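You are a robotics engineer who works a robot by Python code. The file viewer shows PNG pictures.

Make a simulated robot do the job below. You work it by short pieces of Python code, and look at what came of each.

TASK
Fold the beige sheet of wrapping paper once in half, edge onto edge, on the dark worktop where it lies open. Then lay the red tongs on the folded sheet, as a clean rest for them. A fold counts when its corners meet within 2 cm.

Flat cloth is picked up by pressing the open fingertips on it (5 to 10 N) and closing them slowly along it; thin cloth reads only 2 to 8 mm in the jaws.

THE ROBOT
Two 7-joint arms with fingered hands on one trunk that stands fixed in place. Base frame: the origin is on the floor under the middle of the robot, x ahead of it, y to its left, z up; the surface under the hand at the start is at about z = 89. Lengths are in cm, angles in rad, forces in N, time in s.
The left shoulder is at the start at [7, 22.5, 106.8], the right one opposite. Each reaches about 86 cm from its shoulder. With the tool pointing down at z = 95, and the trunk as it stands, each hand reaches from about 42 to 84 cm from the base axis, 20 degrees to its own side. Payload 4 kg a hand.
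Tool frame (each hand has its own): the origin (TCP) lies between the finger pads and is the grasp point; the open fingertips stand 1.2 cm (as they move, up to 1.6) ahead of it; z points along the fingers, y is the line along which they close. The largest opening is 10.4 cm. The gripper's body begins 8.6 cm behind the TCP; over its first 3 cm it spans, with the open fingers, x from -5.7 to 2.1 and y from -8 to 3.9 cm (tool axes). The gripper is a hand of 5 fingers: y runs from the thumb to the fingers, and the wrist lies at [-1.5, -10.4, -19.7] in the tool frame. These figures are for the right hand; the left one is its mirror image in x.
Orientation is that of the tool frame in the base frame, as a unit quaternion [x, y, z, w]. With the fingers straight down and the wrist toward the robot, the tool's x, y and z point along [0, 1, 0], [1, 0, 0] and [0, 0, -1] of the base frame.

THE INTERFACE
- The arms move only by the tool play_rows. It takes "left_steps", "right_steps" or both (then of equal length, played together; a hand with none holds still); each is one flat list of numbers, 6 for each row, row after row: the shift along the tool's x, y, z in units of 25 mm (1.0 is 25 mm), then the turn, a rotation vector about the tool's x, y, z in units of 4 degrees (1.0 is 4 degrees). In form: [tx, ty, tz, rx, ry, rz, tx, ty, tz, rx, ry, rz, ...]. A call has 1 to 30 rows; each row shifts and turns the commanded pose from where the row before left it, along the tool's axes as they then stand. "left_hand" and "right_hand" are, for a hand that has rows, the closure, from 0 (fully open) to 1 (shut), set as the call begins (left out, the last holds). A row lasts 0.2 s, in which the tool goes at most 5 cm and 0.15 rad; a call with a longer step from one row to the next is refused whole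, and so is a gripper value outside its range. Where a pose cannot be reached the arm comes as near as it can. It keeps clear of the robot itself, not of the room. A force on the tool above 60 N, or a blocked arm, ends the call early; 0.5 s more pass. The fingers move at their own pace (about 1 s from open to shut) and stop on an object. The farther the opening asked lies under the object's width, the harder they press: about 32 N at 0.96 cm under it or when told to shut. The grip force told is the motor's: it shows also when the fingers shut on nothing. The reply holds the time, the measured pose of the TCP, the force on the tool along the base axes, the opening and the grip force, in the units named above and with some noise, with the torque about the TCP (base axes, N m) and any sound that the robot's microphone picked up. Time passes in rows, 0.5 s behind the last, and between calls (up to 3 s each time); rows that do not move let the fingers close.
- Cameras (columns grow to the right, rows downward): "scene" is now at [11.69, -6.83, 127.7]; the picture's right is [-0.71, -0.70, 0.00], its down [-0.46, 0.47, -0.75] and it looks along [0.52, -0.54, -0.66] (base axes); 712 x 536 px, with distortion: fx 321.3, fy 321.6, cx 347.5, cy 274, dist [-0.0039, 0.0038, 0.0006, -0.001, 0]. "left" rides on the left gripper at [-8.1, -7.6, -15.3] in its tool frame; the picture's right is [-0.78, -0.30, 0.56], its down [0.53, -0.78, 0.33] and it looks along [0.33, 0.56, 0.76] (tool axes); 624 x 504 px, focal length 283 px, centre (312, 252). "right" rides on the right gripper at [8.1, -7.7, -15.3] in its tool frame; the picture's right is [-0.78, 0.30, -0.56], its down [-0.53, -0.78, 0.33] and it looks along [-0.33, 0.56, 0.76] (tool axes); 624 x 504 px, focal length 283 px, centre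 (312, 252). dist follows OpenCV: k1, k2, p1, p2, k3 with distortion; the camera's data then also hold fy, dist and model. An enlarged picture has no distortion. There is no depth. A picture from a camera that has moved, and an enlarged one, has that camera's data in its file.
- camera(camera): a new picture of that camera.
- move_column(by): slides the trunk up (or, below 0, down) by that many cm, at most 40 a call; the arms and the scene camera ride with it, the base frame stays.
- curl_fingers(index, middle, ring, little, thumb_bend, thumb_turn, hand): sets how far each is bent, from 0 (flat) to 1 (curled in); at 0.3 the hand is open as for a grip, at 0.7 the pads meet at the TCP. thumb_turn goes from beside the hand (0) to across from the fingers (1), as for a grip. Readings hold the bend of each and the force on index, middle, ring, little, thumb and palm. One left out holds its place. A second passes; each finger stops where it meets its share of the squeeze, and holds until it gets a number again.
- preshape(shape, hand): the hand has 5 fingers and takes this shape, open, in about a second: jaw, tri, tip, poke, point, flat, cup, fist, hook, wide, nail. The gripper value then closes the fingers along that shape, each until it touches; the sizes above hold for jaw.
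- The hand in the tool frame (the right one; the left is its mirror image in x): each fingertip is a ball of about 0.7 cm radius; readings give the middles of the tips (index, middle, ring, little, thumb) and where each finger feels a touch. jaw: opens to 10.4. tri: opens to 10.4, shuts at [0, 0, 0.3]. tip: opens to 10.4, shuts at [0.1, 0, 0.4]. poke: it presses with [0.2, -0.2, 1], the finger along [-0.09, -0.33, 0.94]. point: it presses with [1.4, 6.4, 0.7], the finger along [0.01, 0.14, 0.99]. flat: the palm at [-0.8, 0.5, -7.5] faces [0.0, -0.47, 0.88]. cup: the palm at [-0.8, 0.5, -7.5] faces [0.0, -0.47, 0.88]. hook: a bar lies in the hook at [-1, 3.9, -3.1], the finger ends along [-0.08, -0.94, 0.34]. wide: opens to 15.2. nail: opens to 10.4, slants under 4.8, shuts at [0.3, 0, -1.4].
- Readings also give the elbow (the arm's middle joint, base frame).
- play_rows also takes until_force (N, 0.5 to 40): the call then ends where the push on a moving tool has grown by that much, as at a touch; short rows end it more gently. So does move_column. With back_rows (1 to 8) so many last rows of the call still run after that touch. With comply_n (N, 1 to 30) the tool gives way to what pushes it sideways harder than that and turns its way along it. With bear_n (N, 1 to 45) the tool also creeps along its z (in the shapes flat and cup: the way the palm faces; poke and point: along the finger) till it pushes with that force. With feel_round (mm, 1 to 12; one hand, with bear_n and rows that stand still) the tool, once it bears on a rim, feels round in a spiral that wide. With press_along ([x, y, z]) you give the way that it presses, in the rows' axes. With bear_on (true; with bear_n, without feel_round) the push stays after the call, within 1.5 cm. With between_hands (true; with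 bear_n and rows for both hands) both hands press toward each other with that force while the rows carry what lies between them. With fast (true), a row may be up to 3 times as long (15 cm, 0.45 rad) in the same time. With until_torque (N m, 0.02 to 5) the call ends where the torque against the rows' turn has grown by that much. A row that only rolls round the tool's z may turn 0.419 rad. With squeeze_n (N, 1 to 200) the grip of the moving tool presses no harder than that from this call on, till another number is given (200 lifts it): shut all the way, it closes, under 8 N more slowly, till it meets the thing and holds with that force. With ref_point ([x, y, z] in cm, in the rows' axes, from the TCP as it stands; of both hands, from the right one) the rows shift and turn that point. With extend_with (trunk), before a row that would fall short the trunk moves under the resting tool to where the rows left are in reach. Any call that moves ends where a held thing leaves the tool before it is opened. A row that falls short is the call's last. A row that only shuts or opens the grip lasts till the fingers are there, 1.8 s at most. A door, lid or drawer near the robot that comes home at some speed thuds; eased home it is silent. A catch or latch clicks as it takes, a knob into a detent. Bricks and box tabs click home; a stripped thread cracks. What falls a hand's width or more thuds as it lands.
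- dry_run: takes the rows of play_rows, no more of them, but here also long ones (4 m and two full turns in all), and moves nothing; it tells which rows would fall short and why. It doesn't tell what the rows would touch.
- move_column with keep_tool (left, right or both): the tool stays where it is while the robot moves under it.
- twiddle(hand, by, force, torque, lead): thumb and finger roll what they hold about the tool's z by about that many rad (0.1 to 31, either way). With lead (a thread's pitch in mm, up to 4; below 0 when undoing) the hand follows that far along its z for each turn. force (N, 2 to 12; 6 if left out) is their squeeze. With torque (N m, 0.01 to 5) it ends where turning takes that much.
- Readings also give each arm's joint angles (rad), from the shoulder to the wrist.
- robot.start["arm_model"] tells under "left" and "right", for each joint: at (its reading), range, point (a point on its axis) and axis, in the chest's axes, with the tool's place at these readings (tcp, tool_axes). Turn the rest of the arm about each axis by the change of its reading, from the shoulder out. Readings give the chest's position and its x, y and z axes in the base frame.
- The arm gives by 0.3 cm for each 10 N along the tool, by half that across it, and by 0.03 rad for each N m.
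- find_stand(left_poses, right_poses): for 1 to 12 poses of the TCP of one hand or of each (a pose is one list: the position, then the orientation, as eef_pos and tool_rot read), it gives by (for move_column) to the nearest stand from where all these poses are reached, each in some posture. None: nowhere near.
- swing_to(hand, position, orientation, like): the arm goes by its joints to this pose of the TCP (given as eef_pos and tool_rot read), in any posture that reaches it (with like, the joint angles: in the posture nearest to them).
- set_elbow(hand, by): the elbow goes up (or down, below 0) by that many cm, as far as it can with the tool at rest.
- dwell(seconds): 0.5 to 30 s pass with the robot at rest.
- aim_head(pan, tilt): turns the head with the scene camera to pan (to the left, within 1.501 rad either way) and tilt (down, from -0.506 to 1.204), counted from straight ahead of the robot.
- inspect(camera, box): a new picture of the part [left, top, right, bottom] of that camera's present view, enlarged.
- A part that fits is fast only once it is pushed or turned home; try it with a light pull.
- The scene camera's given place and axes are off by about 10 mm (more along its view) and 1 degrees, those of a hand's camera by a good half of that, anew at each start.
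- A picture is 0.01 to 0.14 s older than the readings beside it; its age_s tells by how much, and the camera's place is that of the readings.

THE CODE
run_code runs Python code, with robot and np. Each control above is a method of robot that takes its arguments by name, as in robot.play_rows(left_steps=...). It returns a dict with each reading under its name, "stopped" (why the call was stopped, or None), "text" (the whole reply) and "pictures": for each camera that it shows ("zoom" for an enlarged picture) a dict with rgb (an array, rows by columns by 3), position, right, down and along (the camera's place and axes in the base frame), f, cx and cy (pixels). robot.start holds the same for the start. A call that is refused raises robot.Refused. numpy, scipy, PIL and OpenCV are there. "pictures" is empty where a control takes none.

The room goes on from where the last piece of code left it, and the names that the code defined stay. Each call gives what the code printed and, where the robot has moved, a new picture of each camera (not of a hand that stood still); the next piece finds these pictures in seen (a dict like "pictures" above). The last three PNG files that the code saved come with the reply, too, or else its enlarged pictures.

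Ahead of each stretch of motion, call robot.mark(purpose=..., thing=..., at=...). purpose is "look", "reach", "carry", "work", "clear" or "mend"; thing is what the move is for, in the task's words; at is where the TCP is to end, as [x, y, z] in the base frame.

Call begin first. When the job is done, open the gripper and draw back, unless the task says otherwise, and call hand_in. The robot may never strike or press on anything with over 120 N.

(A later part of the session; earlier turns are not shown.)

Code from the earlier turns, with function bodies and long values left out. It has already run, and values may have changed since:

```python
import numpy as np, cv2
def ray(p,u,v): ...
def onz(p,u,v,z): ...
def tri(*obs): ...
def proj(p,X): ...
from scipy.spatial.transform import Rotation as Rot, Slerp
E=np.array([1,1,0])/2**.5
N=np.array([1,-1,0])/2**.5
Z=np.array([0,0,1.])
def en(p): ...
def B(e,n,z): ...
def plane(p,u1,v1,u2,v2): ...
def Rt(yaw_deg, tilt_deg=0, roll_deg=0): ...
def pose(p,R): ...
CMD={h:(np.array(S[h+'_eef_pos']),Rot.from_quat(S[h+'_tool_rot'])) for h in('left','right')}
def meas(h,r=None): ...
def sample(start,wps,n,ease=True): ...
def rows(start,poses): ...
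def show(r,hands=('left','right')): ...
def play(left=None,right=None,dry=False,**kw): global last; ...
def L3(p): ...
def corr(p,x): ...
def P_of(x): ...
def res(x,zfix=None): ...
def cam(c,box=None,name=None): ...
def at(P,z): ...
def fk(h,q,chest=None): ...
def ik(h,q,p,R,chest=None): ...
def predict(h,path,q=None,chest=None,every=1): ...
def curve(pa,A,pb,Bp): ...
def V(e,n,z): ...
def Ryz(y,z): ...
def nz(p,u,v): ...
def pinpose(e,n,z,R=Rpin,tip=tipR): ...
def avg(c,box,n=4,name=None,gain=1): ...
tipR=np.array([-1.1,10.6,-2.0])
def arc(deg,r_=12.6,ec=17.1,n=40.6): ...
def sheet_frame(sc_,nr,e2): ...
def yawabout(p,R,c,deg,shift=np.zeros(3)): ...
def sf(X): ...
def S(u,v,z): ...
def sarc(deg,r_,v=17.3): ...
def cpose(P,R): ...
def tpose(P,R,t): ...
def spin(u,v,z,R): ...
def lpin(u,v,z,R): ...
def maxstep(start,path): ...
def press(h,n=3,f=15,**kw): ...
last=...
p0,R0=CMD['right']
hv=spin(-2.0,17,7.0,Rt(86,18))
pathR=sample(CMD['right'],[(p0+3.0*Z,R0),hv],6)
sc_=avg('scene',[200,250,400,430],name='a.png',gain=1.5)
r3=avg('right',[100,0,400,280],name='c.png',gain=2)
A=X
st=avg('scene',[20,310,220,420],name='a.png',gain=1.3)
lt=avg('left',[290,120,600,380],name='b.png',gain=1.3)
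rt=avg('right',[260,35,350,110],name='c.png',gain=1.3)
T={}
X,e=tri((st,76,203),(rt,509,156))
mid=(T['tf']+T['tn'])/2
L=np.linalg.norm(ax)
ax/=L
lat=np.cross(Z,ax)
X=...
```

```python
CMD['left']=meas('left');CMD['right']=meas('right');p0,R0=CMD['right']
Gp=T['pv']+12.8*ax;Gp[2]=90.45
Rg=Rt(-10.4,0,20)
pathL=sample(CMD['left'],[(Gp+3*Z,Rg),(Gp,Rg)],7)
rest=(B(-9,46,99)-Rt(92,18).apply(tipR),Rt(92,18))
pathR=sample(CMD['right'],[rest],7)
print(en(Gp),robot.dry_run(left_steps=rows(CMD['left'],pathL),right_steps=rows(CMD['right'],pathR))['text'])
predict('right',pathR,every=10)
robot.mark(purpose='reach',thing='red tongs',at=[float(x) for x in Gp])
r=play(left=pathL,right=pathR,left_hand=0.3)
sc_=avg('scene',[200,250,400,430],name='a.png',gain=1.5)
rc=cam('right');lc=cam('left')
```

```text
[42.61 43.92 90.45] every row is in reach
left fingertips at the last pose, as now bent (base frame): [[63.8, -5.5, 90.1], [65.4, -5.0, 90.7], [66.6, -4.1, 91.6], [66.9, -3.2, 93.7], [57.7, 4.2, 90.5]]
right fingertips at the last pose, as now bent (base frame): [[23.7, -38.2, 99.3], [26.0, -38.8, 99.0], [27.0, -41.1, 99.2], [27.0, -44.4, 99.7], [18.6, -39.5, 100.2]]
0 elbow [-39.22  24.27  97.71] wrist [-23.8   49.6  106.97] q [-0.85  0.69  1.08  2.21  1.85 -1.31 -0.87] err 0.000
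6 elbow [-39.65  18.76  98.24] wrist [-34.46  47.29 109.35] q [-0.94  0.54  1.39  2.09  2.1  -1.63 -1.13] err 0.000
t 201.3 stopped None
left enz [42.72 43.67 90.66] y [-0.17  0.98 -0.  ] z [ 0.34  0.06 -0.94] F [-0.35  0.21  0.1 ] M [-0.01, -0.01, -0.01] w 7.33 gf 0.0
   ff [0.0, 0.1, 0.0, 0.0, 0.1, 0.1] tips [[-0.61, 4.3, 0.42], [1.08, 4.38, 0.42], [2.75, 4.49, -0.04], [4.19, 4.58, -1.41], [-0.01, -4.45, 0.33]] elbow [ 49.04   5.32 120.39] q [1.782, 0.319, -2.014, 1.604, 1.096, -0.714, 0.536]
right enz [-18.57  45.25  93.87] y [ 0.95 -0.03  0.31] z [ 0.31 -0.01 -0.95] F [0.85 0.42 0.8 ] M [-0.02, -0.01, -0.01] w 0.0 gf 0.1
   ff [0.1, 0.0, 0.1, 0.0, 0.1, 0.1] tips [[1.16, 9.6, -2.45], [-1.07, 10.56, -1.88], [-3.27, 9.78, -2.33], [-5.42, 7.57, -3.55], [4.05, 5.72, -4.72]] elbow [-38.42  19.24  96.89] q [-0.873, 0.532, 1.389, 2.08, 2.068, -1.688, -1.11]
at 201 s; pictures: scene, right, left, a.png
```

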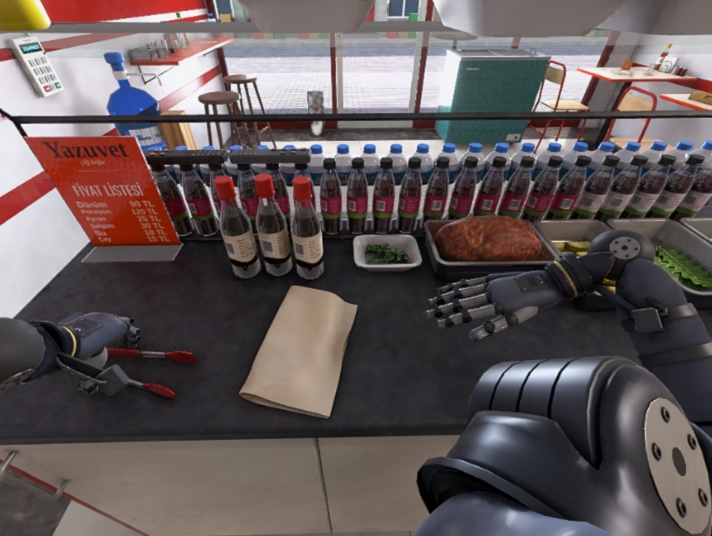

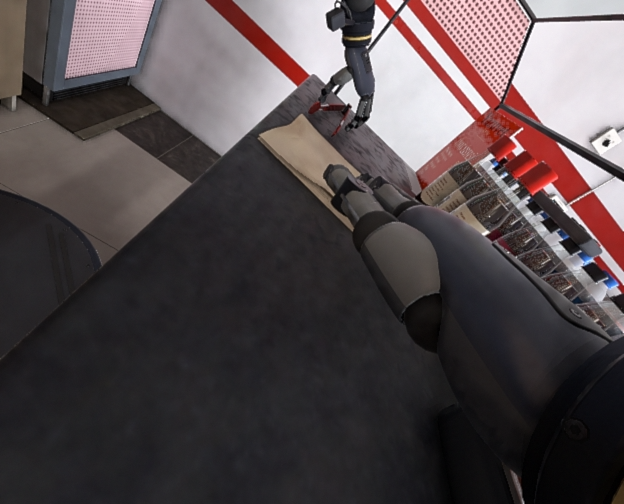

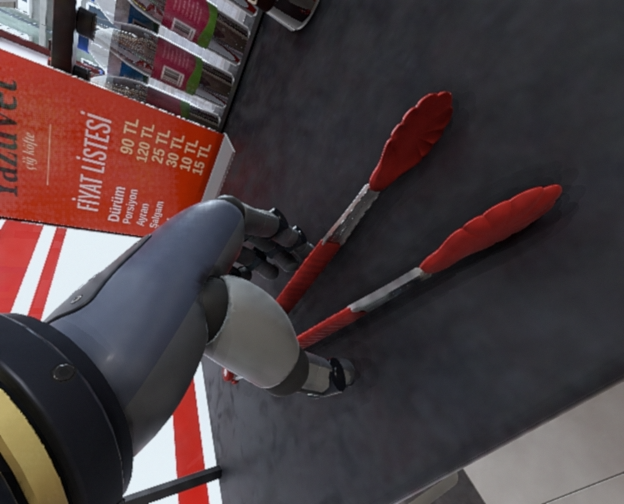

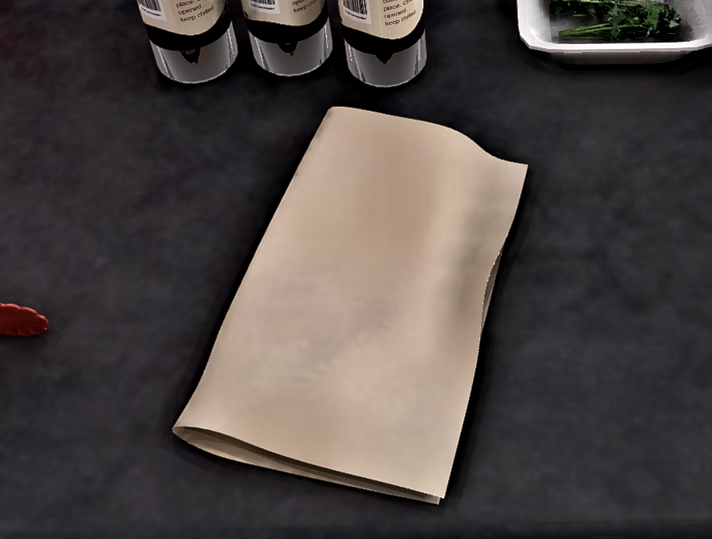

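```python
s3=avg('scene',[310,275,380,350],name='a.png',gain=2.5)
r3=avg('right',[250,100,380,240],name='c.png',gain=2)
NR,u_,v_=sheet_frame(sc_,(439,504),(501,252))
FR=S(0,23.35,0);print('FR px',proj(sc_,FR),proj(s3,FR))
print('FL',[sf(onz(sc_,528,164,z)) for z in (89.5,90,90.5,91,91.5)])
print('fold far',[sf(onz(sc_,332,107,z)) for z in (90.5,91.5,92.5,93.5)])
print('fold near',[sf(onz(sc_,173,430,z)) for z in (90.5,91.5,92.5)])
print('ridge far',[sf(onz(sc_,455,128,z)) for z in (90.5,91.5,92.5)])
```

```text
NR [ 6.72 34.63 89.3 ] yaw -12.129680490494101
-14.65 12.55 99.18
-13.06 14.45 98.93
-13.38 16.8 99.12
-15.26 19.48 99.6
-19.61 10.81 100.13
FR px [522.16 165.84] [432.26 218.7 ]
FL [array([-0.39, 23.41,  0.2 ]), array([-0.46, 22.95,  0.7 ]), array([-0.53, 22.48,  1.2 ]), array([-0.61, 22.02,  1.7 ]), array([-0.68, 21.56,  2.2 ])]
fold far [array([13.97, 25.26,  1.2 ]), array([13.51, 24.27,  2.2 ]), array([13.05, 23.29,  3.2 ]), array([12.6, 22.3,  4.2])]
fold near [array([14.22,  0.55,  1.2 ]), array([13.76,  0.09,  2.2 ]), array([13.29, -0.36,  3.2 ])]
ridge far [array([ 4.98, 24.86,  1.2 ]), array([ 4.71, 23.88,  2.2 ]), array([ 4.44, 22.9 ,  3.2 ])]
at 201 s; pictures: a.png, c.png
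```

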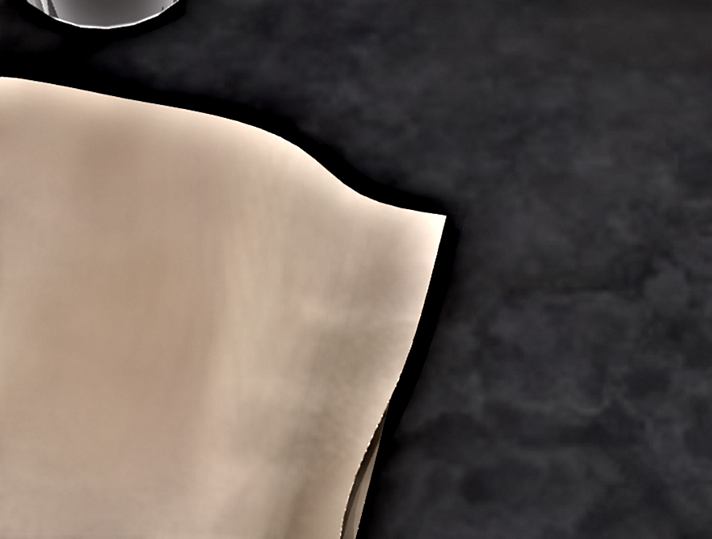

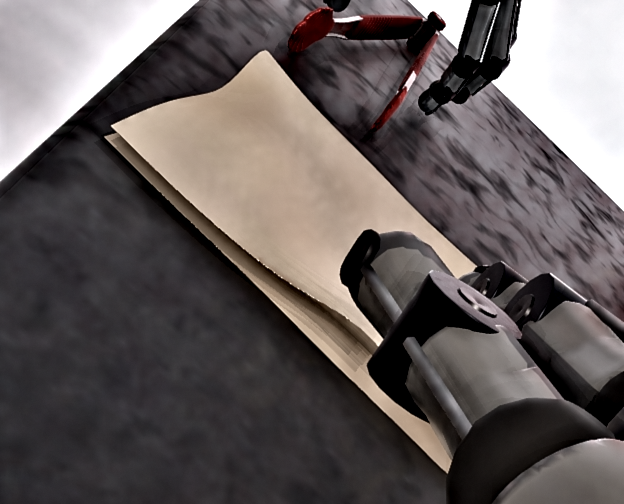

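```python
CMD['left']=meas('left')
r=play(left=[(Gp-0.05*Z,Rg)]*2+[(Gp-0.05*Z,Rg)]*2,left_hand=0.75,squeeze_n=12)
lc=cam('left',name='b.png')
r3=avg('right',[290,70,390,150],name='c.png',gain=1.3)
```

```text
t 202.6 stopped None
left enz [42.46 43.95 90.44] y [-0.19  0.98  0.  ] z [ 0.34  0.07 -0.94] F [0.64 1.63 0.1 ] M [-0.01, 0.0, 0.0] w 3.69 gf 11.7
   ff [3.3, 0.4, 0.4, 0.1, 2.5, 0.0] tips [[-0.44, 2.49, 0.32], [1.06, 2.4, 0.25], [2.78, 2.14, 0.05], [4.31, 2.48, -1.11], [-0.08, -1.99, 0.02]] elbow [ 48.91   5.21 120.47] q [1.777, 0.314, -2.014, 1.597, 1.094, -0.705, 0.527]
at 203 s; pictures: scene, left, b.png, c.png
```

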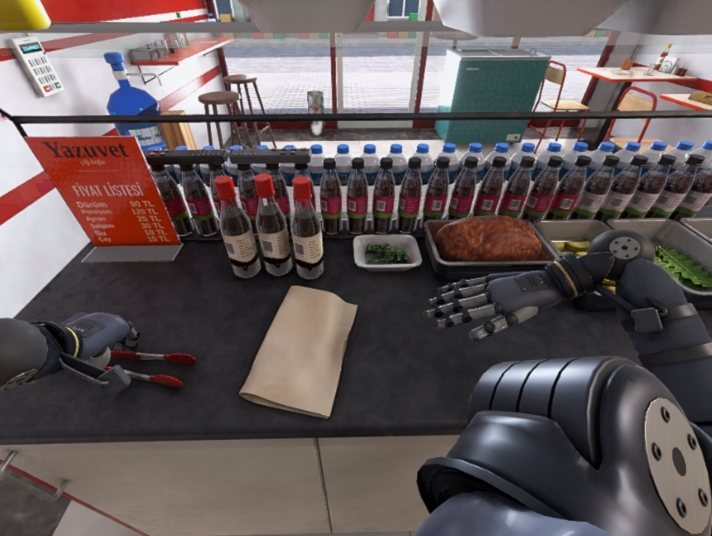

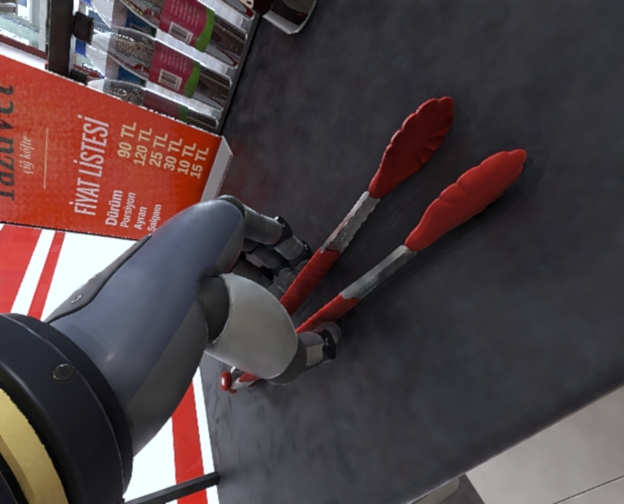

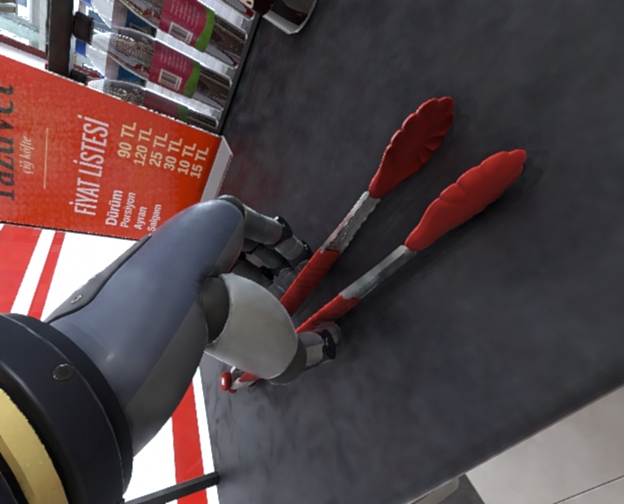

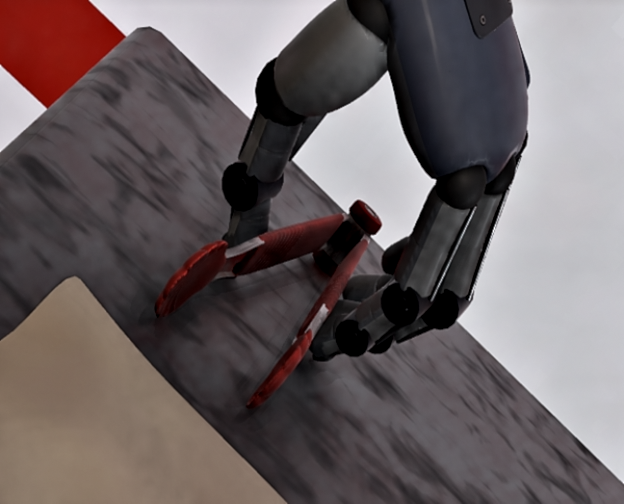

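```python
robot.mark(purpose='carry',thing='red tongs',at=[float(x) for x in S(9.8,13.2,2.0)])
r=play(left=[(Gp+z*Z,Rg) for z in (0.3,0.9,1.7,2.4,2.8)])
lc=cam('left',name='b.png')
r3=avg('right',[290,60,390,150],name='c.png',gain=1.3)
st=avg('scene',[20,310,220,420],name='a.png',gain=1.3)
```

```text
t 204.1 stopped None
left enz [42.59 43.9  93.32] y [-0.18  0.98 -0.  ] z [ 0.34  0.06 -0.94] F [-0.21 -0.21 -2.2 ] M [-0.01, -0.01, 0.01] w 2.44 gf 1.3
   ff [1.4, 1.3, 0.0, 0.0, 2.7, 0.0] tips [[-0.62, 1.88, 0.57], [1.1, 1.84, 0.44], [2.78, 2.19, -0.03], [4.26, 1.41, -1.16], [-0.07, -2.36, 0.27]] elbow [ 49.06   4.88 122.15] q [1.824, 0.323, -1.983, 1.606, 1.175, -0.738, 0.473]
at 204 s; pictures: scene, left, b.png, c.png, a.png
```

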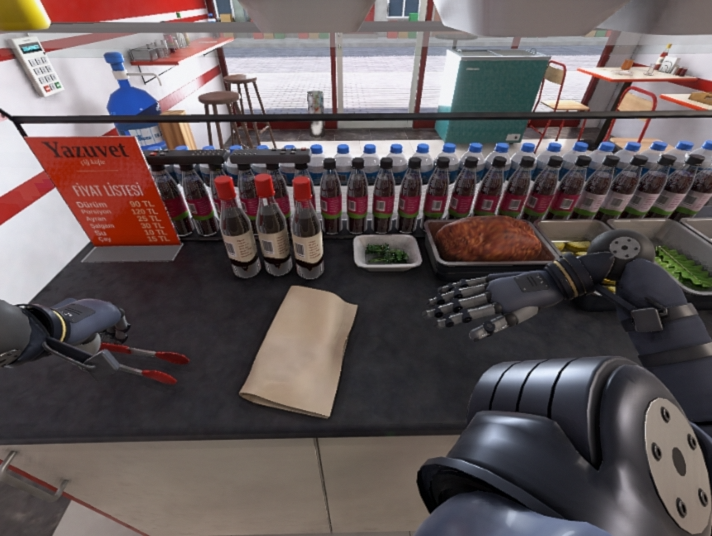

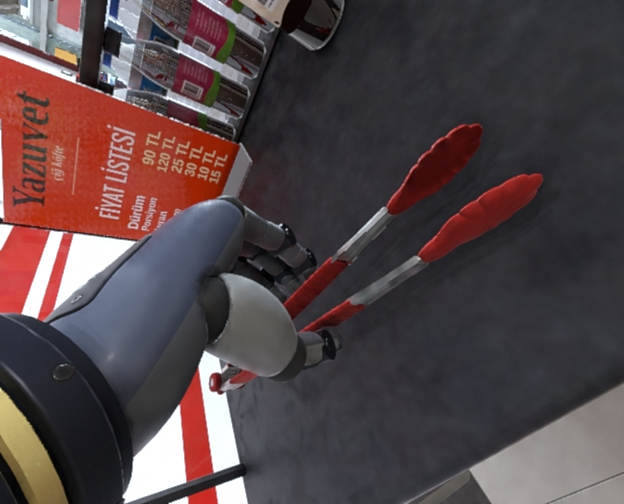

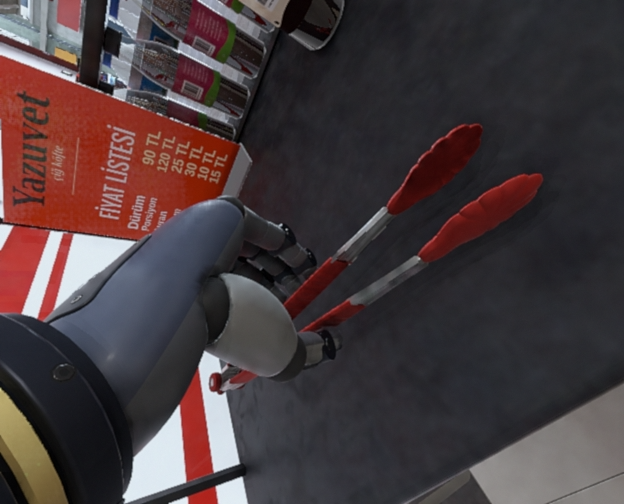

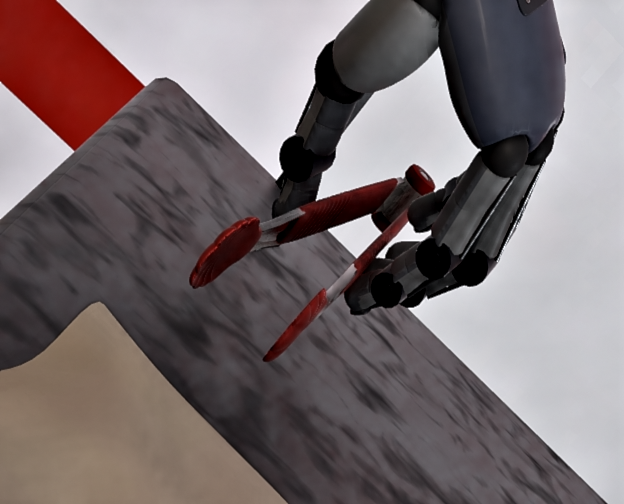

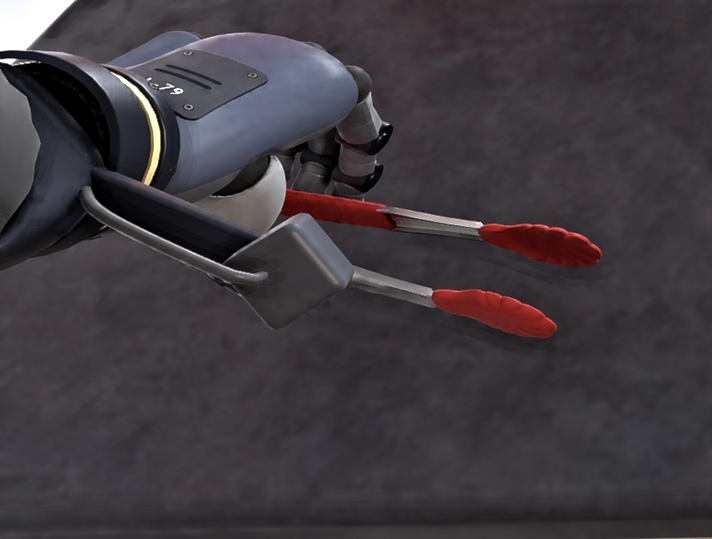

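```python
p,R=meas('left')
H={}
for nm,obs in [('tf',[(st,602,257),(lc,481,127),(r3,265,360)]),('tn',[(st,557,329),(lc,543,177),(r3,193,285)]),('nf',[(st,481,232),(lc,388,210)]),('nn',[(st,434,297),(lc,419,257)]),('pv',[(lc,213,382),(r3,422,177)])]:
    X,e=tri(*obs);H[nm]=X;print(nm,en(X),e,R.inv().apply(X-p).round(2))
print(last['text'][:700])
```

```text
tf [29.48 43.42 91.49] [0.2, 0.3, 0.32] [-12.81   1.91  -2.77]
tn [30.15 39.81 91.44] [0.23, 0.19, 0.19] [-12.83  -1.76  -2.71]
nf [34.83 43.94 93.1 ] [0.1, 0.1] [-7.23  1.44 -2.43]
nn [35.53 40.8  92.89] [0.13, 0.13] [-7.19 -1.77 -2.18]
pv [55.02 46.04 96.01] [0.06, 0.06] [12.76 -0.17  1.82]
t: 204.1
left_eef_pos: [61.16, -0.93, 93.32]
left_tool_rot: [0.94, 0.292, 0.167, -0.053]
left_contact_force: [-0.3, 0.0, -2.2]
left_moment: [-0.01, -0.01, 0.01]
left_grip_width: 2.44
left_grasp_force: 1.3
left_shape: jaw
left_bend: [0.6, 0.61, 0.6, 0.66, 0.58, 1.0]
left_finger forces: [1.4, 1.3, 0.0, 0.0, 2.7, 0.0]
left_fingertips: [[-0.62, 1.88, 0.57], [1.1, 1.84, 0.44], [2.78, 2.19, -0.03], [4.26, 1.41, -1.16], [-0.07, -2.36, 0.27]]
left_touch: [[-0.62, 1.37, 0.42], [1.1, 1.31, 0.4], -, -, [-0.01, -1.77, 0.35]]
left_joint angles: [1.824, 0.323, -1.983, 1.606, 1.175, -0.738, 0.473]
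left_elbow: [38.14, 31.24, 122.15]
right_eef_pos: [18.89, -45.13, 93.87]
right_tool_rot: [0.363, 0.919, 0.146,
at 204 s; pictures: none, as the robot has not moved
```

```python
l2=cam('left')
def redmask(im):
    im=im.astype(int);return (im[...,0]>70)&(im[...,0]>2.2*im[...,1])
for im in (lc['rgb'],l2['rgb']):
    m=redmask(im);m[:, :380]=0;m[:100]=0;ys,xs=np.nonzero(m);print(xs.mean().round(2),ys.mean().round(2),len(xs))
p,R=meas('left')
loc={k:R.inv().apply(X-p) for k,X in H.items()}
tipm=(loc['tf']+loc['tn'])/2;pvc=loc['pv']-R.inv().apply(Z)*1.6
axl=(tipm-pvc)/np.linalg.norm(tipm-pvc)
a=R.apply(axl);print('axis yaw',np.degrees(np.arctan2(a@E,a@N)),'pitch',np.degrees(np.arcsin(a[2])))
def place(pu,pv,alpha,zp,pitch):
    # pose that puts the pivot centre at (pu,pv,zp) with the axis alpha from -v toward -u and that pitch
    d=-np.cos(np.radians(alpha))*v_-np.sin(np.radians(alpha))*u_
    dy=np.arctan2(d@E,d@N)-np.arctan2(a@E,a@N)
    R2=Rot.from_rotvec(dy*Z)*R
    a2=R2.apply(axl);k=np.cross(a2,Z);k/=np.linalg.norm(k)
    R2=Rot.from_rotvec(k*(np.radians(pitch)-np.arcsin(a2[2])))*R2
    return (S(pu,pv,zp)-R2.apply(pvc),R2)
ys_=None
hovP=place(15.2,24.6,25,7.6,-1)
print(en(hovP[0]),en(hovP[1].apply([0,1,0])),en(hovP[1].apply([0,0,1])),{k:sf(hovP[0]+hovP[1].apply(x)) for k,x in loc.items()})
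CMD['left']=meas('left')
midR=R*Rot.from_rotvec(0.15*(R.inv()*hovP[1]).as_rotvec())
pathL=sample(CMD['left'],[(p+B(-3,0.6,3.2),midR),hovP],18)
print(maxstep(CMD['left'],pathL))
full=pathL+sample(hovP,[place(15.2,24.6,25,1.5,0)],4)
print(robot.dry_run(left_steps=rows(CMD['left'],full))['text']);predict('left',full,every=3)
for q,Q in pathL[::2]: print(en(q+Q.apply(loc['tf'])),en(q+Q.apply(loc['tn'])),en(q+Q.apply(loc['pv'])))
```

```text
477.75 209.5 4044
469.96 203.78 4933
axis yaw -99.95038863653255 pitch -6.57358938035226
[13.54 49.54 97.04] [-0.98  0.21 -0.  ] [ 0.06  0.25 -0.97] {'tf': array([2.64, 2.02, 7.18]), 'tn': array([5.99, 0.5 , 7.12]), 'nf': array([5.34, 6.82, 8.26]), 'nn': array([8.31, 5.58, 8.03]), 'pv': array([15.27, 24.74,  9.19])}
(np.float64(2.2579891394279956), np.float64(0.08676248882445496))
every row is in reach
left fingertips at the last pose, as now bent (base frame): [[43.1, -26.8, 90.6], [44.5, -27.6, 91.1], [45.7, -28.7, 91.9], [47.0, -28.8, 93.4], [45.9, -23.5, 90.9]]
0 elbow [ 48.99   4.77 122.31] wrist [ 39.07  32.72 113.09] q [ 1.84  0.32 -1.98  1.61  1.21 -0.73  0.43] err 0.000
3 elbow [ 48.63   4.89 123.35] wrist [ 38.23  33.16 115.76] q [ 1.87  0.31 -1.93  1.61  1.39 -0.7   0.18] err 0.000
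6 elbow [ 47.96   6.45 122.41] wrist [ 36.23  34.52 116.14] q [ 1.83  0.27 -1.87  1.58  1.57 -0.69 -0.12] err 0.000
9 elbow [ 46.47   9.22 120.56] wrist [ 33.06  36.92 116.41] q [ 1.76  0.18 -1.77  1.51  1.75 -0.74 -0.45] err 0.000
12 elbow [ 43.69  12.73 118.57] wrist [ 28.9   39.96 116.52] q [ 1.69  0.04 -1.67  1.4   1.88 -0.83 -0.71] err 0.000
15 elbow [ 40.25  15.79 117.15] wrist [ 24.79  42.71 116.53] q [ 1.65 -0.1  -1.61  1.28  1.95 -0.92 -0.89] err 0.000
18 elbow [ 38.52  17.03 116.04] wrist [ 22.99  43.92 115.41] q [ 1.61 -0.16 -1.61  1.21  1.97 -0.94 -0.97] err 0.000
21 elbow [ 38.22  17.22 113.35] wrist [ 23.05  44.19 110.69] q [ 1.53 -0.17 -1.66  1.19  1.94 -0.9  -1.01] err 0.000
[29.   43.11 92.21] [29.79 39.52 92.17] [54.45 46.53 96.68]
[27.47 42.13 94.44] [28.62 38.63 94.41] [52.48 48.11 98.71]
[25.19 40.91 95.06] [26.79 37.6  95.04] [49.18 50.27 99.05]
[22.51 39.61 95.38] [24.63 36.61 95.38] [44.74 52.74 99.03]
[19.66 38.46 95.7 ] [22.26 35.86 95.69] [39.35 55.23 98.96]
[16.76 37.62 95.97] [19.76 35.5  95.96] [33.37 57.51 98.85]
[13.94 37.17 96.19] [17.23 35.53 96.17] [27.31 59.4  98.72]
[11.42 37.05 96.35] [14.89 35.84 96.31] [21.86 60.83 98.6 ]
[ 9.5  37.11 96.45] [13.07 36.23 96.4 ] [17.75 61.75 98.52]
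at 204 s; pictures: scene
```

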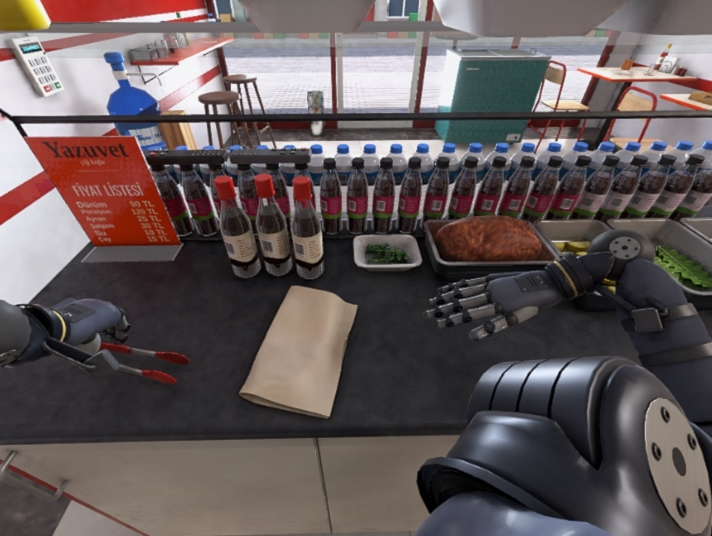

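```python
pathL=sample(CMD['left'],[(p+B(-3,0.6,3.2),midR),hovP],16)
r=play(left=pathL[:6])
lc=cam('left',name='b.png')
st=avg('scene',[40,270,280,420],name='a.png',gain=1.3)
p1,R1=meas('left')
for k,x in loc.items(): print(k,proj(lc,p1+R1.apply(x)).round(),proj(st,p1+R1.apply(x)).round())
```

```text
t 205.8 stopped None
left enz [34.84 45.5  96.82] y [-0.56  0.83 -0.01] z [ 0.26  0.17 -0.95] F [ 0.42  0.14 -1.5 ] M [0.0, 0.03, -0.02] w 2.61 gf 0.6
   ff [1.2, 1.3, 0.1, 0.0, 2.7, 0.1] tips [[-0.62, 2.02, 0.3], [1.11, 1.87, 0.36], [2.78, 2.19, -0.03], [4.26, 1.41, -1.16], [-0.03, -2.58, 0.36]] elbow [ 47.84   6.29 122.68] q [1.854, 0.272, -1.888, 1.58, 1.585, -0.668, -0.105]
tf [483. 133.] [523. 328.]
tn [542. 183.] [460. 386.]
nf [389. 212.] [436. 268.]
nn [420. 260.] [379. 316.]
pv [213. 382.] [173. 103.]
at 206 s; pictures: scene, left, b.png, a.png
```

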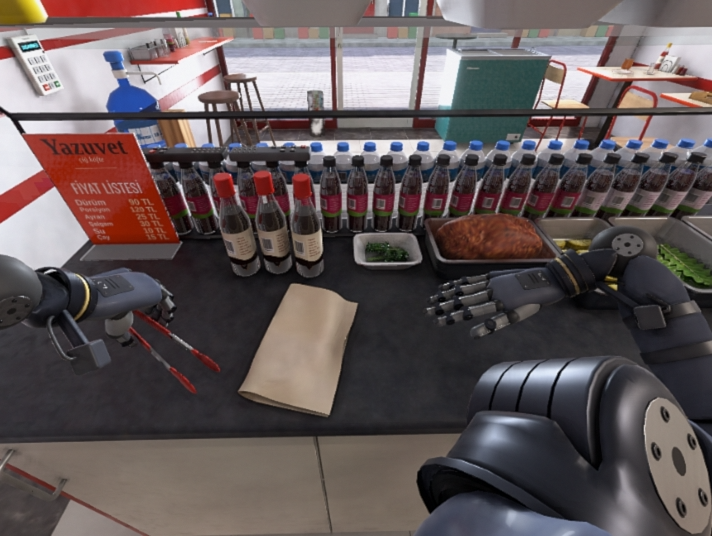

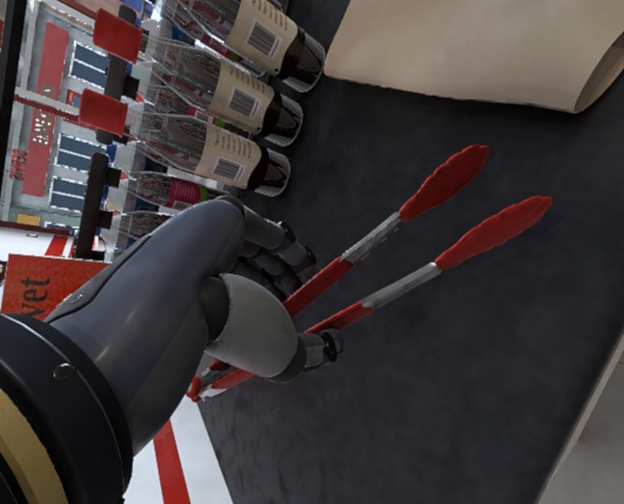

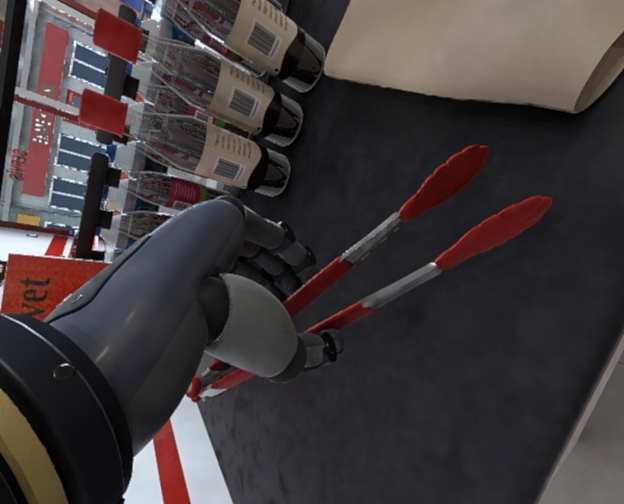

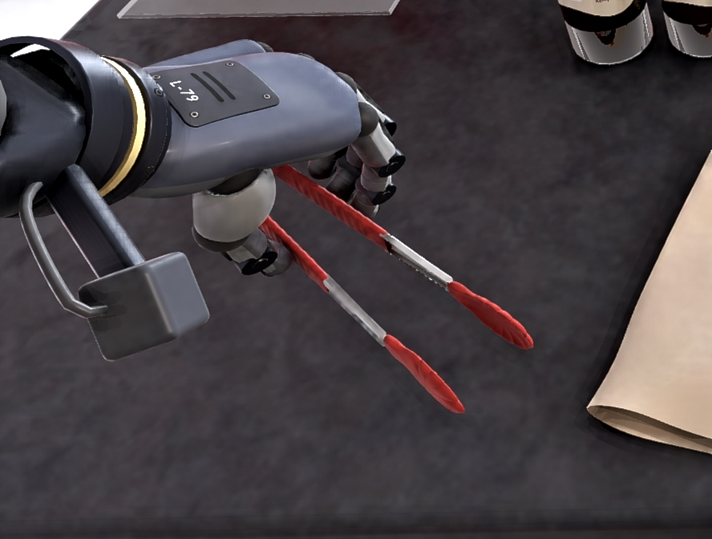

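```python
p,R=meas('left')
H={}
for nm,obs in [('tf',[(st,532,346),(lc,488,148)]),('tn',[(st,463,411),(lc,551,199)]),('nf',[(st,449,285),(lc,401,215)]),('nn',[(st,386,338),(lc,437,263)]),('hf',[(st,386,237),(lc,342,258)]),('hn',[(st,326,280),(lc,362,305)])]:
    X,e=tri(*obs);H[nm]=X;print(nm,en(X),e,R.inv().apply(X-p).round(2),loc.get(nm,np.zeros(3)).round(2))
tm=(H['tf']+H['tn'])/2
o,d=ray(lc,193,388)
from scipy.optimize import brentq
t=brentq(lambda t:np.linalg.norm(o+d*t-tm)-25.85,20,40);H['pv']=o+d*t
print('pv',en(H['pv']),R.inv().apply(H['pv']-p),loc['pv'])
print(last['left_touch'])
```

```text
tf [23.05 40.09 93.59] [0.12, 0.12] [-13.16   2.13  -0.95] [-12.81   1.91  -2.77]
tn [25.29 36.56 93.69] [0.14, 0.14] [-13.25  -2.05  -1.04] [-12.83  -1.76  -2.71]
nf [27.62 42.63 95.31] [0.09, 0.09] [-7.68  1.67 -0.95] [-7.23  1.44 -2.43]
nn [29.53 39.48 95.45] [0.11, 0.11] [-7.81 -2.01 -1.1 ] [-7.19 -1.77 -2.18]
hf [31.12 44.61 96.82] [0.09, 0.09] [-3.4   1.34 -1.13] [0. 0. 0.]
hn [33.04 41.96 96.83] [0.09, 0.09] [-3.3  -1.93 -1.07] [0. 0. 0.]
pv [ 45.03  51.69 101.02] [12.62 -0.61 -0.27] [12.76 -0.17  1.82]
[[-0.61, 1.39, 0.39], [1.02, 1.26, 0.35], None, None, [0.02, -2.04, 0.41]]
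at 206 s; pictures: none, as the robot has not moved
```

```python
def setloc(H):
    global loc,tipm,pvc,axl,a,p,R
    p,R=meas('left')
    loc={k:R.inv().apply(X-p) for k,X in H.items()}
    tipm=(loc['tf']+loc['tn'])/2
    ax0=tipm-loc['pv'];ax0/=np.linalg.norm(ax0)
    up=R.inv().apply(Z);up=up-ax0*(up@ax0);up/=np.linalg.norm(up)
    pvc=loc['pv']-1.6*up
    axl=(tipm-pvc)/np.linalg.norm(tipm-pvc);a=R.apply(axl)
    print('axis yaw',np.degrees(np.arctan2(a@E,a@N)),'pitch',np.degrees(np.arcsin(a[2])))
setloc(H)
hovP=place(15.2,24.6,25,6.2,4)
k=np.cross(a,Z);k/=np.linalg.norm(k)
R1=Rot.from_rotvec(-np.radians(5)*Z)*Rot.from_rotvec(k*np.radians(13))*R
pathL=sample(CMD['left'],[(p+B(-2,0.4,0.3),R1),hovP],11)
print(maxstep(CMD['left'],pathL),en(hovP[0]),en(hovP[1].apply([0,0,1])))
print(robot.dry_run(left_steps=rows(CMD['left'],pathL+sample(hovP,[place(15.2,24.6,25,1.3,8)],4)))['text'])
for q,Q in pathL: print(en(q+Q.apply(loc['tf'])),en(q+Q.apply(loc['tn'])),en(q+Q.apply(loc['pv'])))
```

```text
axis yaw -122.65641564126132 pitch -13.050415648188741
(np.float64(3.2945536612745023), np.float64(0.11101750235595553)) [13.32 49.64 96.58] [ 0.01  0.02 -1.  ]
every row is in reach
left fingertips at the last pose, as now bent (base frame): [[42.9, -27.1, 92.2], [44.3, -27.9, 92.2], [45.7, -29.0, 92.5], [47.3, -29.4, 93.6], [45.9, -23.6, 92.2]]
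[22.65 39.88 94.36] [24.93 36.38 94.47] [ 44.8   51.96 100.39]
[22.13 39.62 95.67] [24.51 36.17 95.79] [44.33 52.48 99.43]
[21.42 39.31 96.78] [23.95 35.97 96.88] [43.27 53.18 98.6 ]
[20.46 38.94 97.03] [23.17 35.75 97.12] [41.48 54.07 98.38]
[19.06 38.5  97.21] [22.01 35.53 97.29] [38.87 55.21 98.2 ]
[17.28 38.04 97.34] [20.5  35.36 97.41] [35.45 56.54 98.02]
[15.27 37.63 97.4 ] [18.75 35.3  97.47] [31.38 57.95 97.83]
[13.19 37.32 97.41] [16.91 35.4  97.49] [26.96 59.3  97.63]
[11.26 37.15 97.37] [15.16 35.63 97.45] [22.63 60.46 97.43]
[ 9.67 37.12 97.31] [13.69 35.95 97.4 ] [18.93 61.34 97.24]
[ 8.61 37.15 97.26] [12.7  36.22 97.36] [16.41 61.88 97.1 ]
at 206 s; pictures: scene
```

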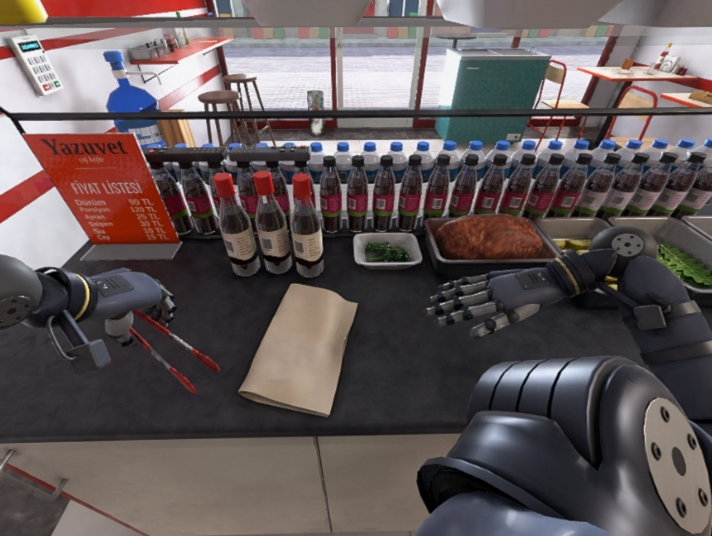

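```python
r=play(left=pathL)
lc=cam('left',name='b.png')
st=avg('scene',[200,250,400,430],name='a.png',gain=1.3)
r3=avg('right',[240,70,460,250],name='c.png',gain=1.3)
p1,R1=meas('left')
for k,x in loc.items(): print(k,proj(lc,p1+R1.apply(x)).round(),proj(st,p1+R1.apply(x)).round(),proj(r3,p1+R1.apply(x)).round())
print(last['left_touch'])
```

```text
t 208.5 stopped None
left enz [13.09 49.6  96.49] y [-0.98  0.2  -0.  ] z [ 0.01  0.02 -1.  ] F [ 0.14  0.   -1.3 ] M [0.02, 0.02, 0.01] w 2.57 gf 0.4
   ff [1.3, 1.4, 0.0, 0.0, 2.5, 0.0] tips [[-0.62, 2.02, 0.3], [1.11, 1.87, 0.36], [2.78, 2.19, -0.03], [4.26, 1.41, -1.16], [-0.03, -2.58, 0.36]] elbow [ 34.1   18.89 115.49] q [1.578, -0.309, -1.529, 0.888, 2.087, -1.232, -1.051]
tf [488. 144.] [397. 376.] [205.  75.]
tn [551. 195.] [306. 394.] [203.  43.]
nf [401. 211.] [373. 281.] [296. 147.]
nn [437. 259.] [299. 295.] [289. 114.]
hf [341. 254.] [357. 214.] [361. 194.]
hn [361. 301.] [295. 224.] [353. 169.]
pv [191. 385.] [302.  40.] [532. 345.]
[[-0.56, 1.41, 0.35], [1.1, 1.31, 0.3], None, None, [0.02, -2.03, 0.45]]
at 209 s; pictures: scene, left, b.png, a.png, c.png
```

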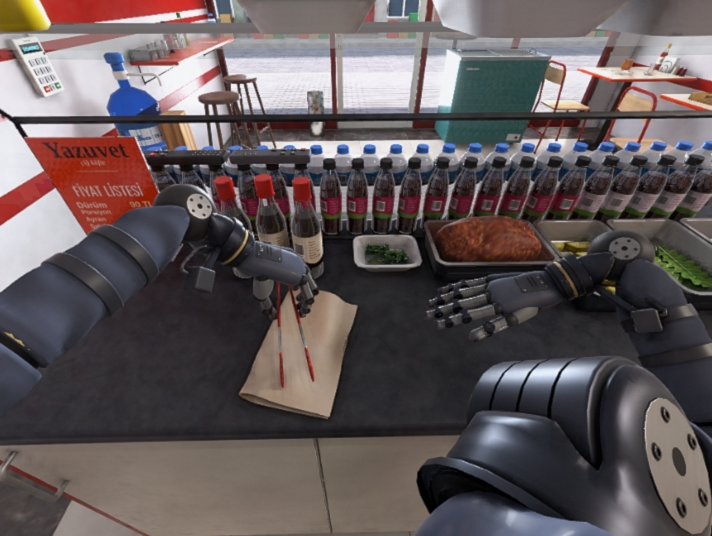

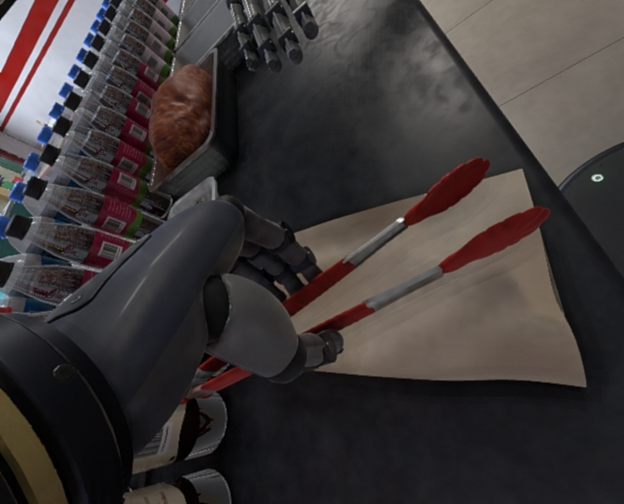

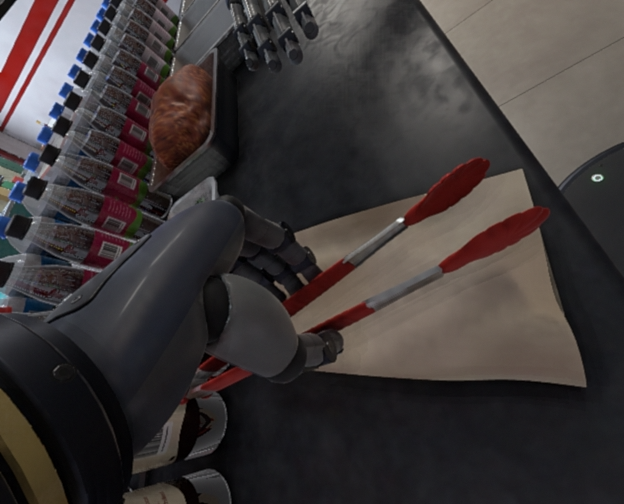

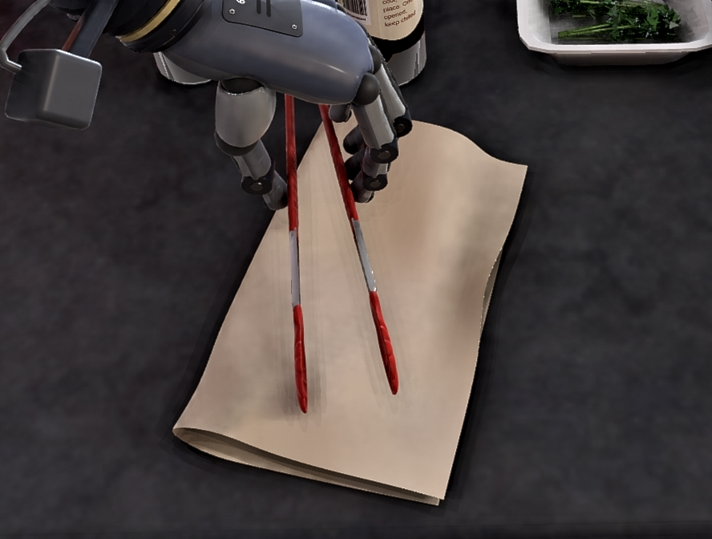

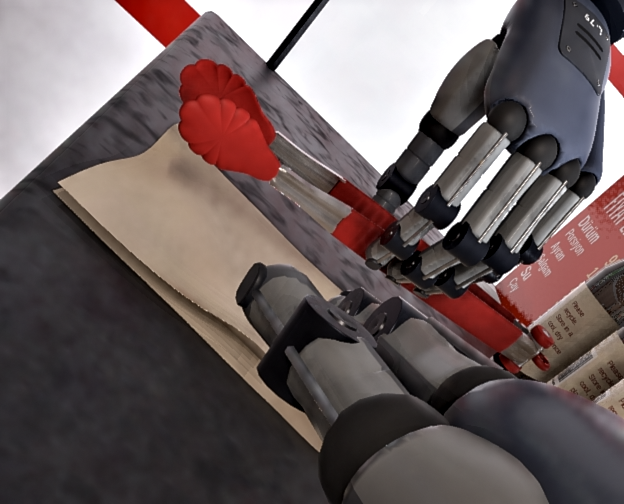

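```python
H={}
for nm,obs in [('tf',[(st,395,393),(lc,488,161),(r3,181,106)]),('tn',[(st,304,412),(lc,549,210),(r3,182,70)]),('nf',[(st,373,292),(lc,405,220),(r3,279,171)]),('nn',[(st,297,305),(lc,441,268)])]:
    X,e=tri(*obs);H[nm]=X;print(nm,sf(X),e,R1.inv().apply(X-p1).round(2),loc[nm].round(2))
tm=(H['tf']+H['tn'])/2
o,d=ray(r3,541,335)
t=brentq(lambda t:np.linalg.norm(o+d*t-tm)-25.85,40,70);H['pv']=o+d*t
print('pv',sf(H['pv']),en(H['pv']),R1.inv().apply(H['pv']-p1),loc['pv'])
print('sheet check',sf(onz(st,439,504,89.3)),sf(onz(st,501,252,89.3)))
```

```text
tf [2.22 2.11 6.24] [0.15, 0.16, 0.12] [-13.14   2.06   0.65] [-13.16   2.13  -0.95]
tn [6.08 0.26 6.42] [0.14, 0.14, 0.08] [-13.28  -2.21   0.48] [-13.25  -2.05  -1.04]
nf [4.83 7.06 6.71] [0.11, 0.08, 0.09] [-7.55  1.66  0.31] [-7.68  1.67 -0.95]
nn [8.3  5.32 7.2 ] [0.02, 0.02] [-7.74 -2.22 -0.18] [-7.81 -2.01 -1.1 ]
pv [15.06 24.52  8.5 ] [16.29 61.77 97.8 ] [12.58 -0.71 -1.03] [12.62 -0.61 -0.27]
sheet check [0.01 0.06 0.  ] [ 0.01 16.03  0.  ]
at 209 s; pictures: none, as the robot has not moved
```

```python
setloc(H)
CMD['left']=meas('left')
dn=place(14.4,23.6,25.5,1.6,1)
mid_=place(14.5,23.75,25.5,4.2,1)
pathL=sample(CMD['left'],[mid_,dn],7)
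print({k:sf(dn[0]+dn[1].apply(x)) for k,x in loc.items()},sf(dn[0]))
print(robot.dry_run(left_steps=rows(CMD['left'],pathL))['text'])
robot.mark(purpose='carry',thing='red tongs',at=[float(x) for x in dn[0]])
r=play(left=pathL)
lc=cam('left',name='b.png')
st=avg('scene',[200,250,400,430],name='a.png',gain=1.3)
r3=avg('right',[240,70,460,250],name='c.png',gain=1.3)
```

```text
axis yaw -167.06665557848584 pitch -1.269650042280884
{'tf': array([1.33, 1.16, 1.96]), 'tn': array([ 5.17, -0.71,  2.14]), 'nf': array([3.98, 6.11, 2.21]), 'nn': array([7.45, 4.36, 2.71]), 'pv': array([14.37, 23.54,  3.2 ])} [ 8.58 12.32  2.39]
every row is in reach
left fingertips at the last pose, as now bent (base frame): [[41.6, -26.6, 91.5], [43.1, -27.5, 91.4], [44.4, -28.6, 91.8], [46.0, -28.9, 93.0], [44.6, -23.1, 91.4]]
t 210.3 stopped None
left enz [12.79 48.61 91.76] y [-0.98  0.2  -0.  ] z [-0.   -0.02 -1.  ] F [ 0.57  0.71 -2.  ] M [0.0, -0.02, 0.02] w 2.57 gf 0.7
   ff [1.2, 1.3, 0.0, 0.1, 2.6, 0.1] tips [[-0.62, 2.02, 0.3], [1.11, 1.87, 0.36], [2.78, 2.19, -0.03], [4.26, 1.41, -1.16], [-0.03, -2.58, 0.36]] elbow [ 34.36  19.33 112.72] q [1.517, -0.304, -1.597, 0.906, 2.1, -1.187, -1.061]
at 210 s; pictures: scene, left, b.png, a.png, c.png
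```

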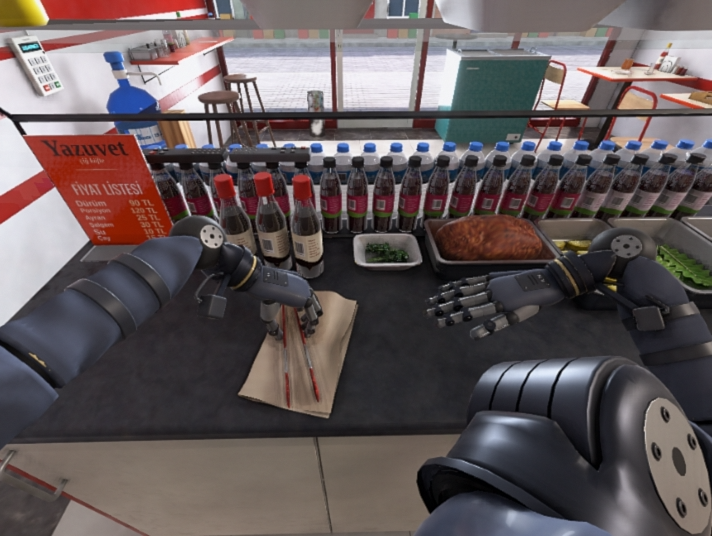

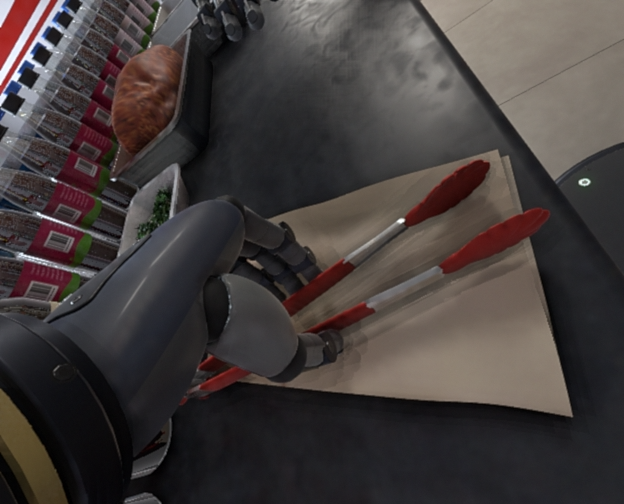

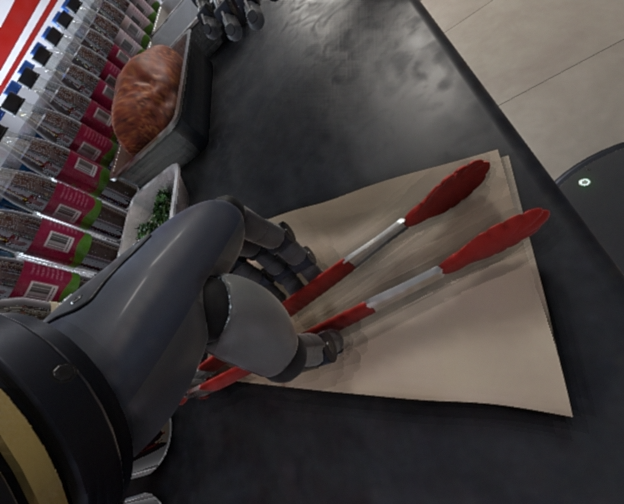

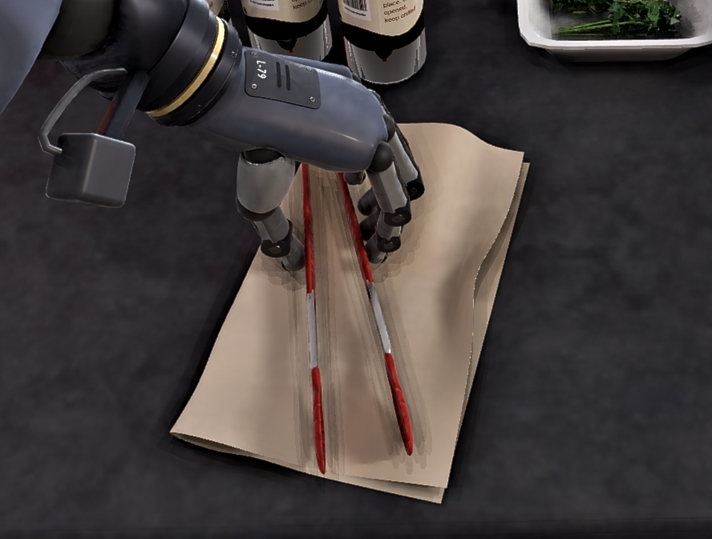

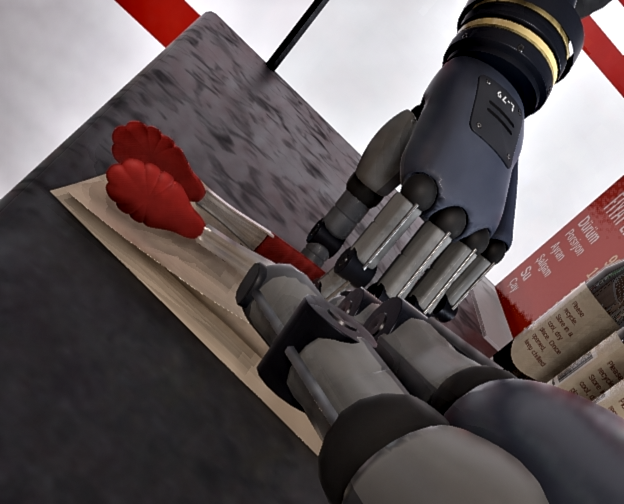

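```python
for nm,obs in [('tf',[(st,410,454),(lc,489,164)]),('tn',[(st,322,472),(lc,549,213)]),('NR',[(st,441,503),(lc,508,156),(r3,50,191)]),('NL',[(st,446,487),(lc,499,150),(r3,68,191)]),('foldnear',[(st,170,433),(lc,572,416)])]:
    X,e=tri(*obs);print(nm,sf(X),e)
print('FR',sf(onz(st,529,163,89.3)),'FL',[sf(onz(st,523,151,z)) for z in (90,90.5,91)])
```

```text
tf [1.56 1.23 2.09] [0.13, 0.13]
tn [ 5.43 -0.6   2.33] [0.13, 0.13]
NR [-0.21  0.05 -0.2 ] [0.11, 0.1, 0.08]
NL [-0.34  0.61  0.48] [0.09, 0.11, 0.11]
foldnear [14.22  0.47  0.84] [0.11, 0.11]
FR [-0.46 23.43  0.  ] FL [array([ 0.03, 23.79,  0.7 ]), array([-0.05, 23.31,  1.2 ]), array([-0.13, 22.84,  1.7 ])]
at 210 s; pictures: none, as the robot has not moved
```

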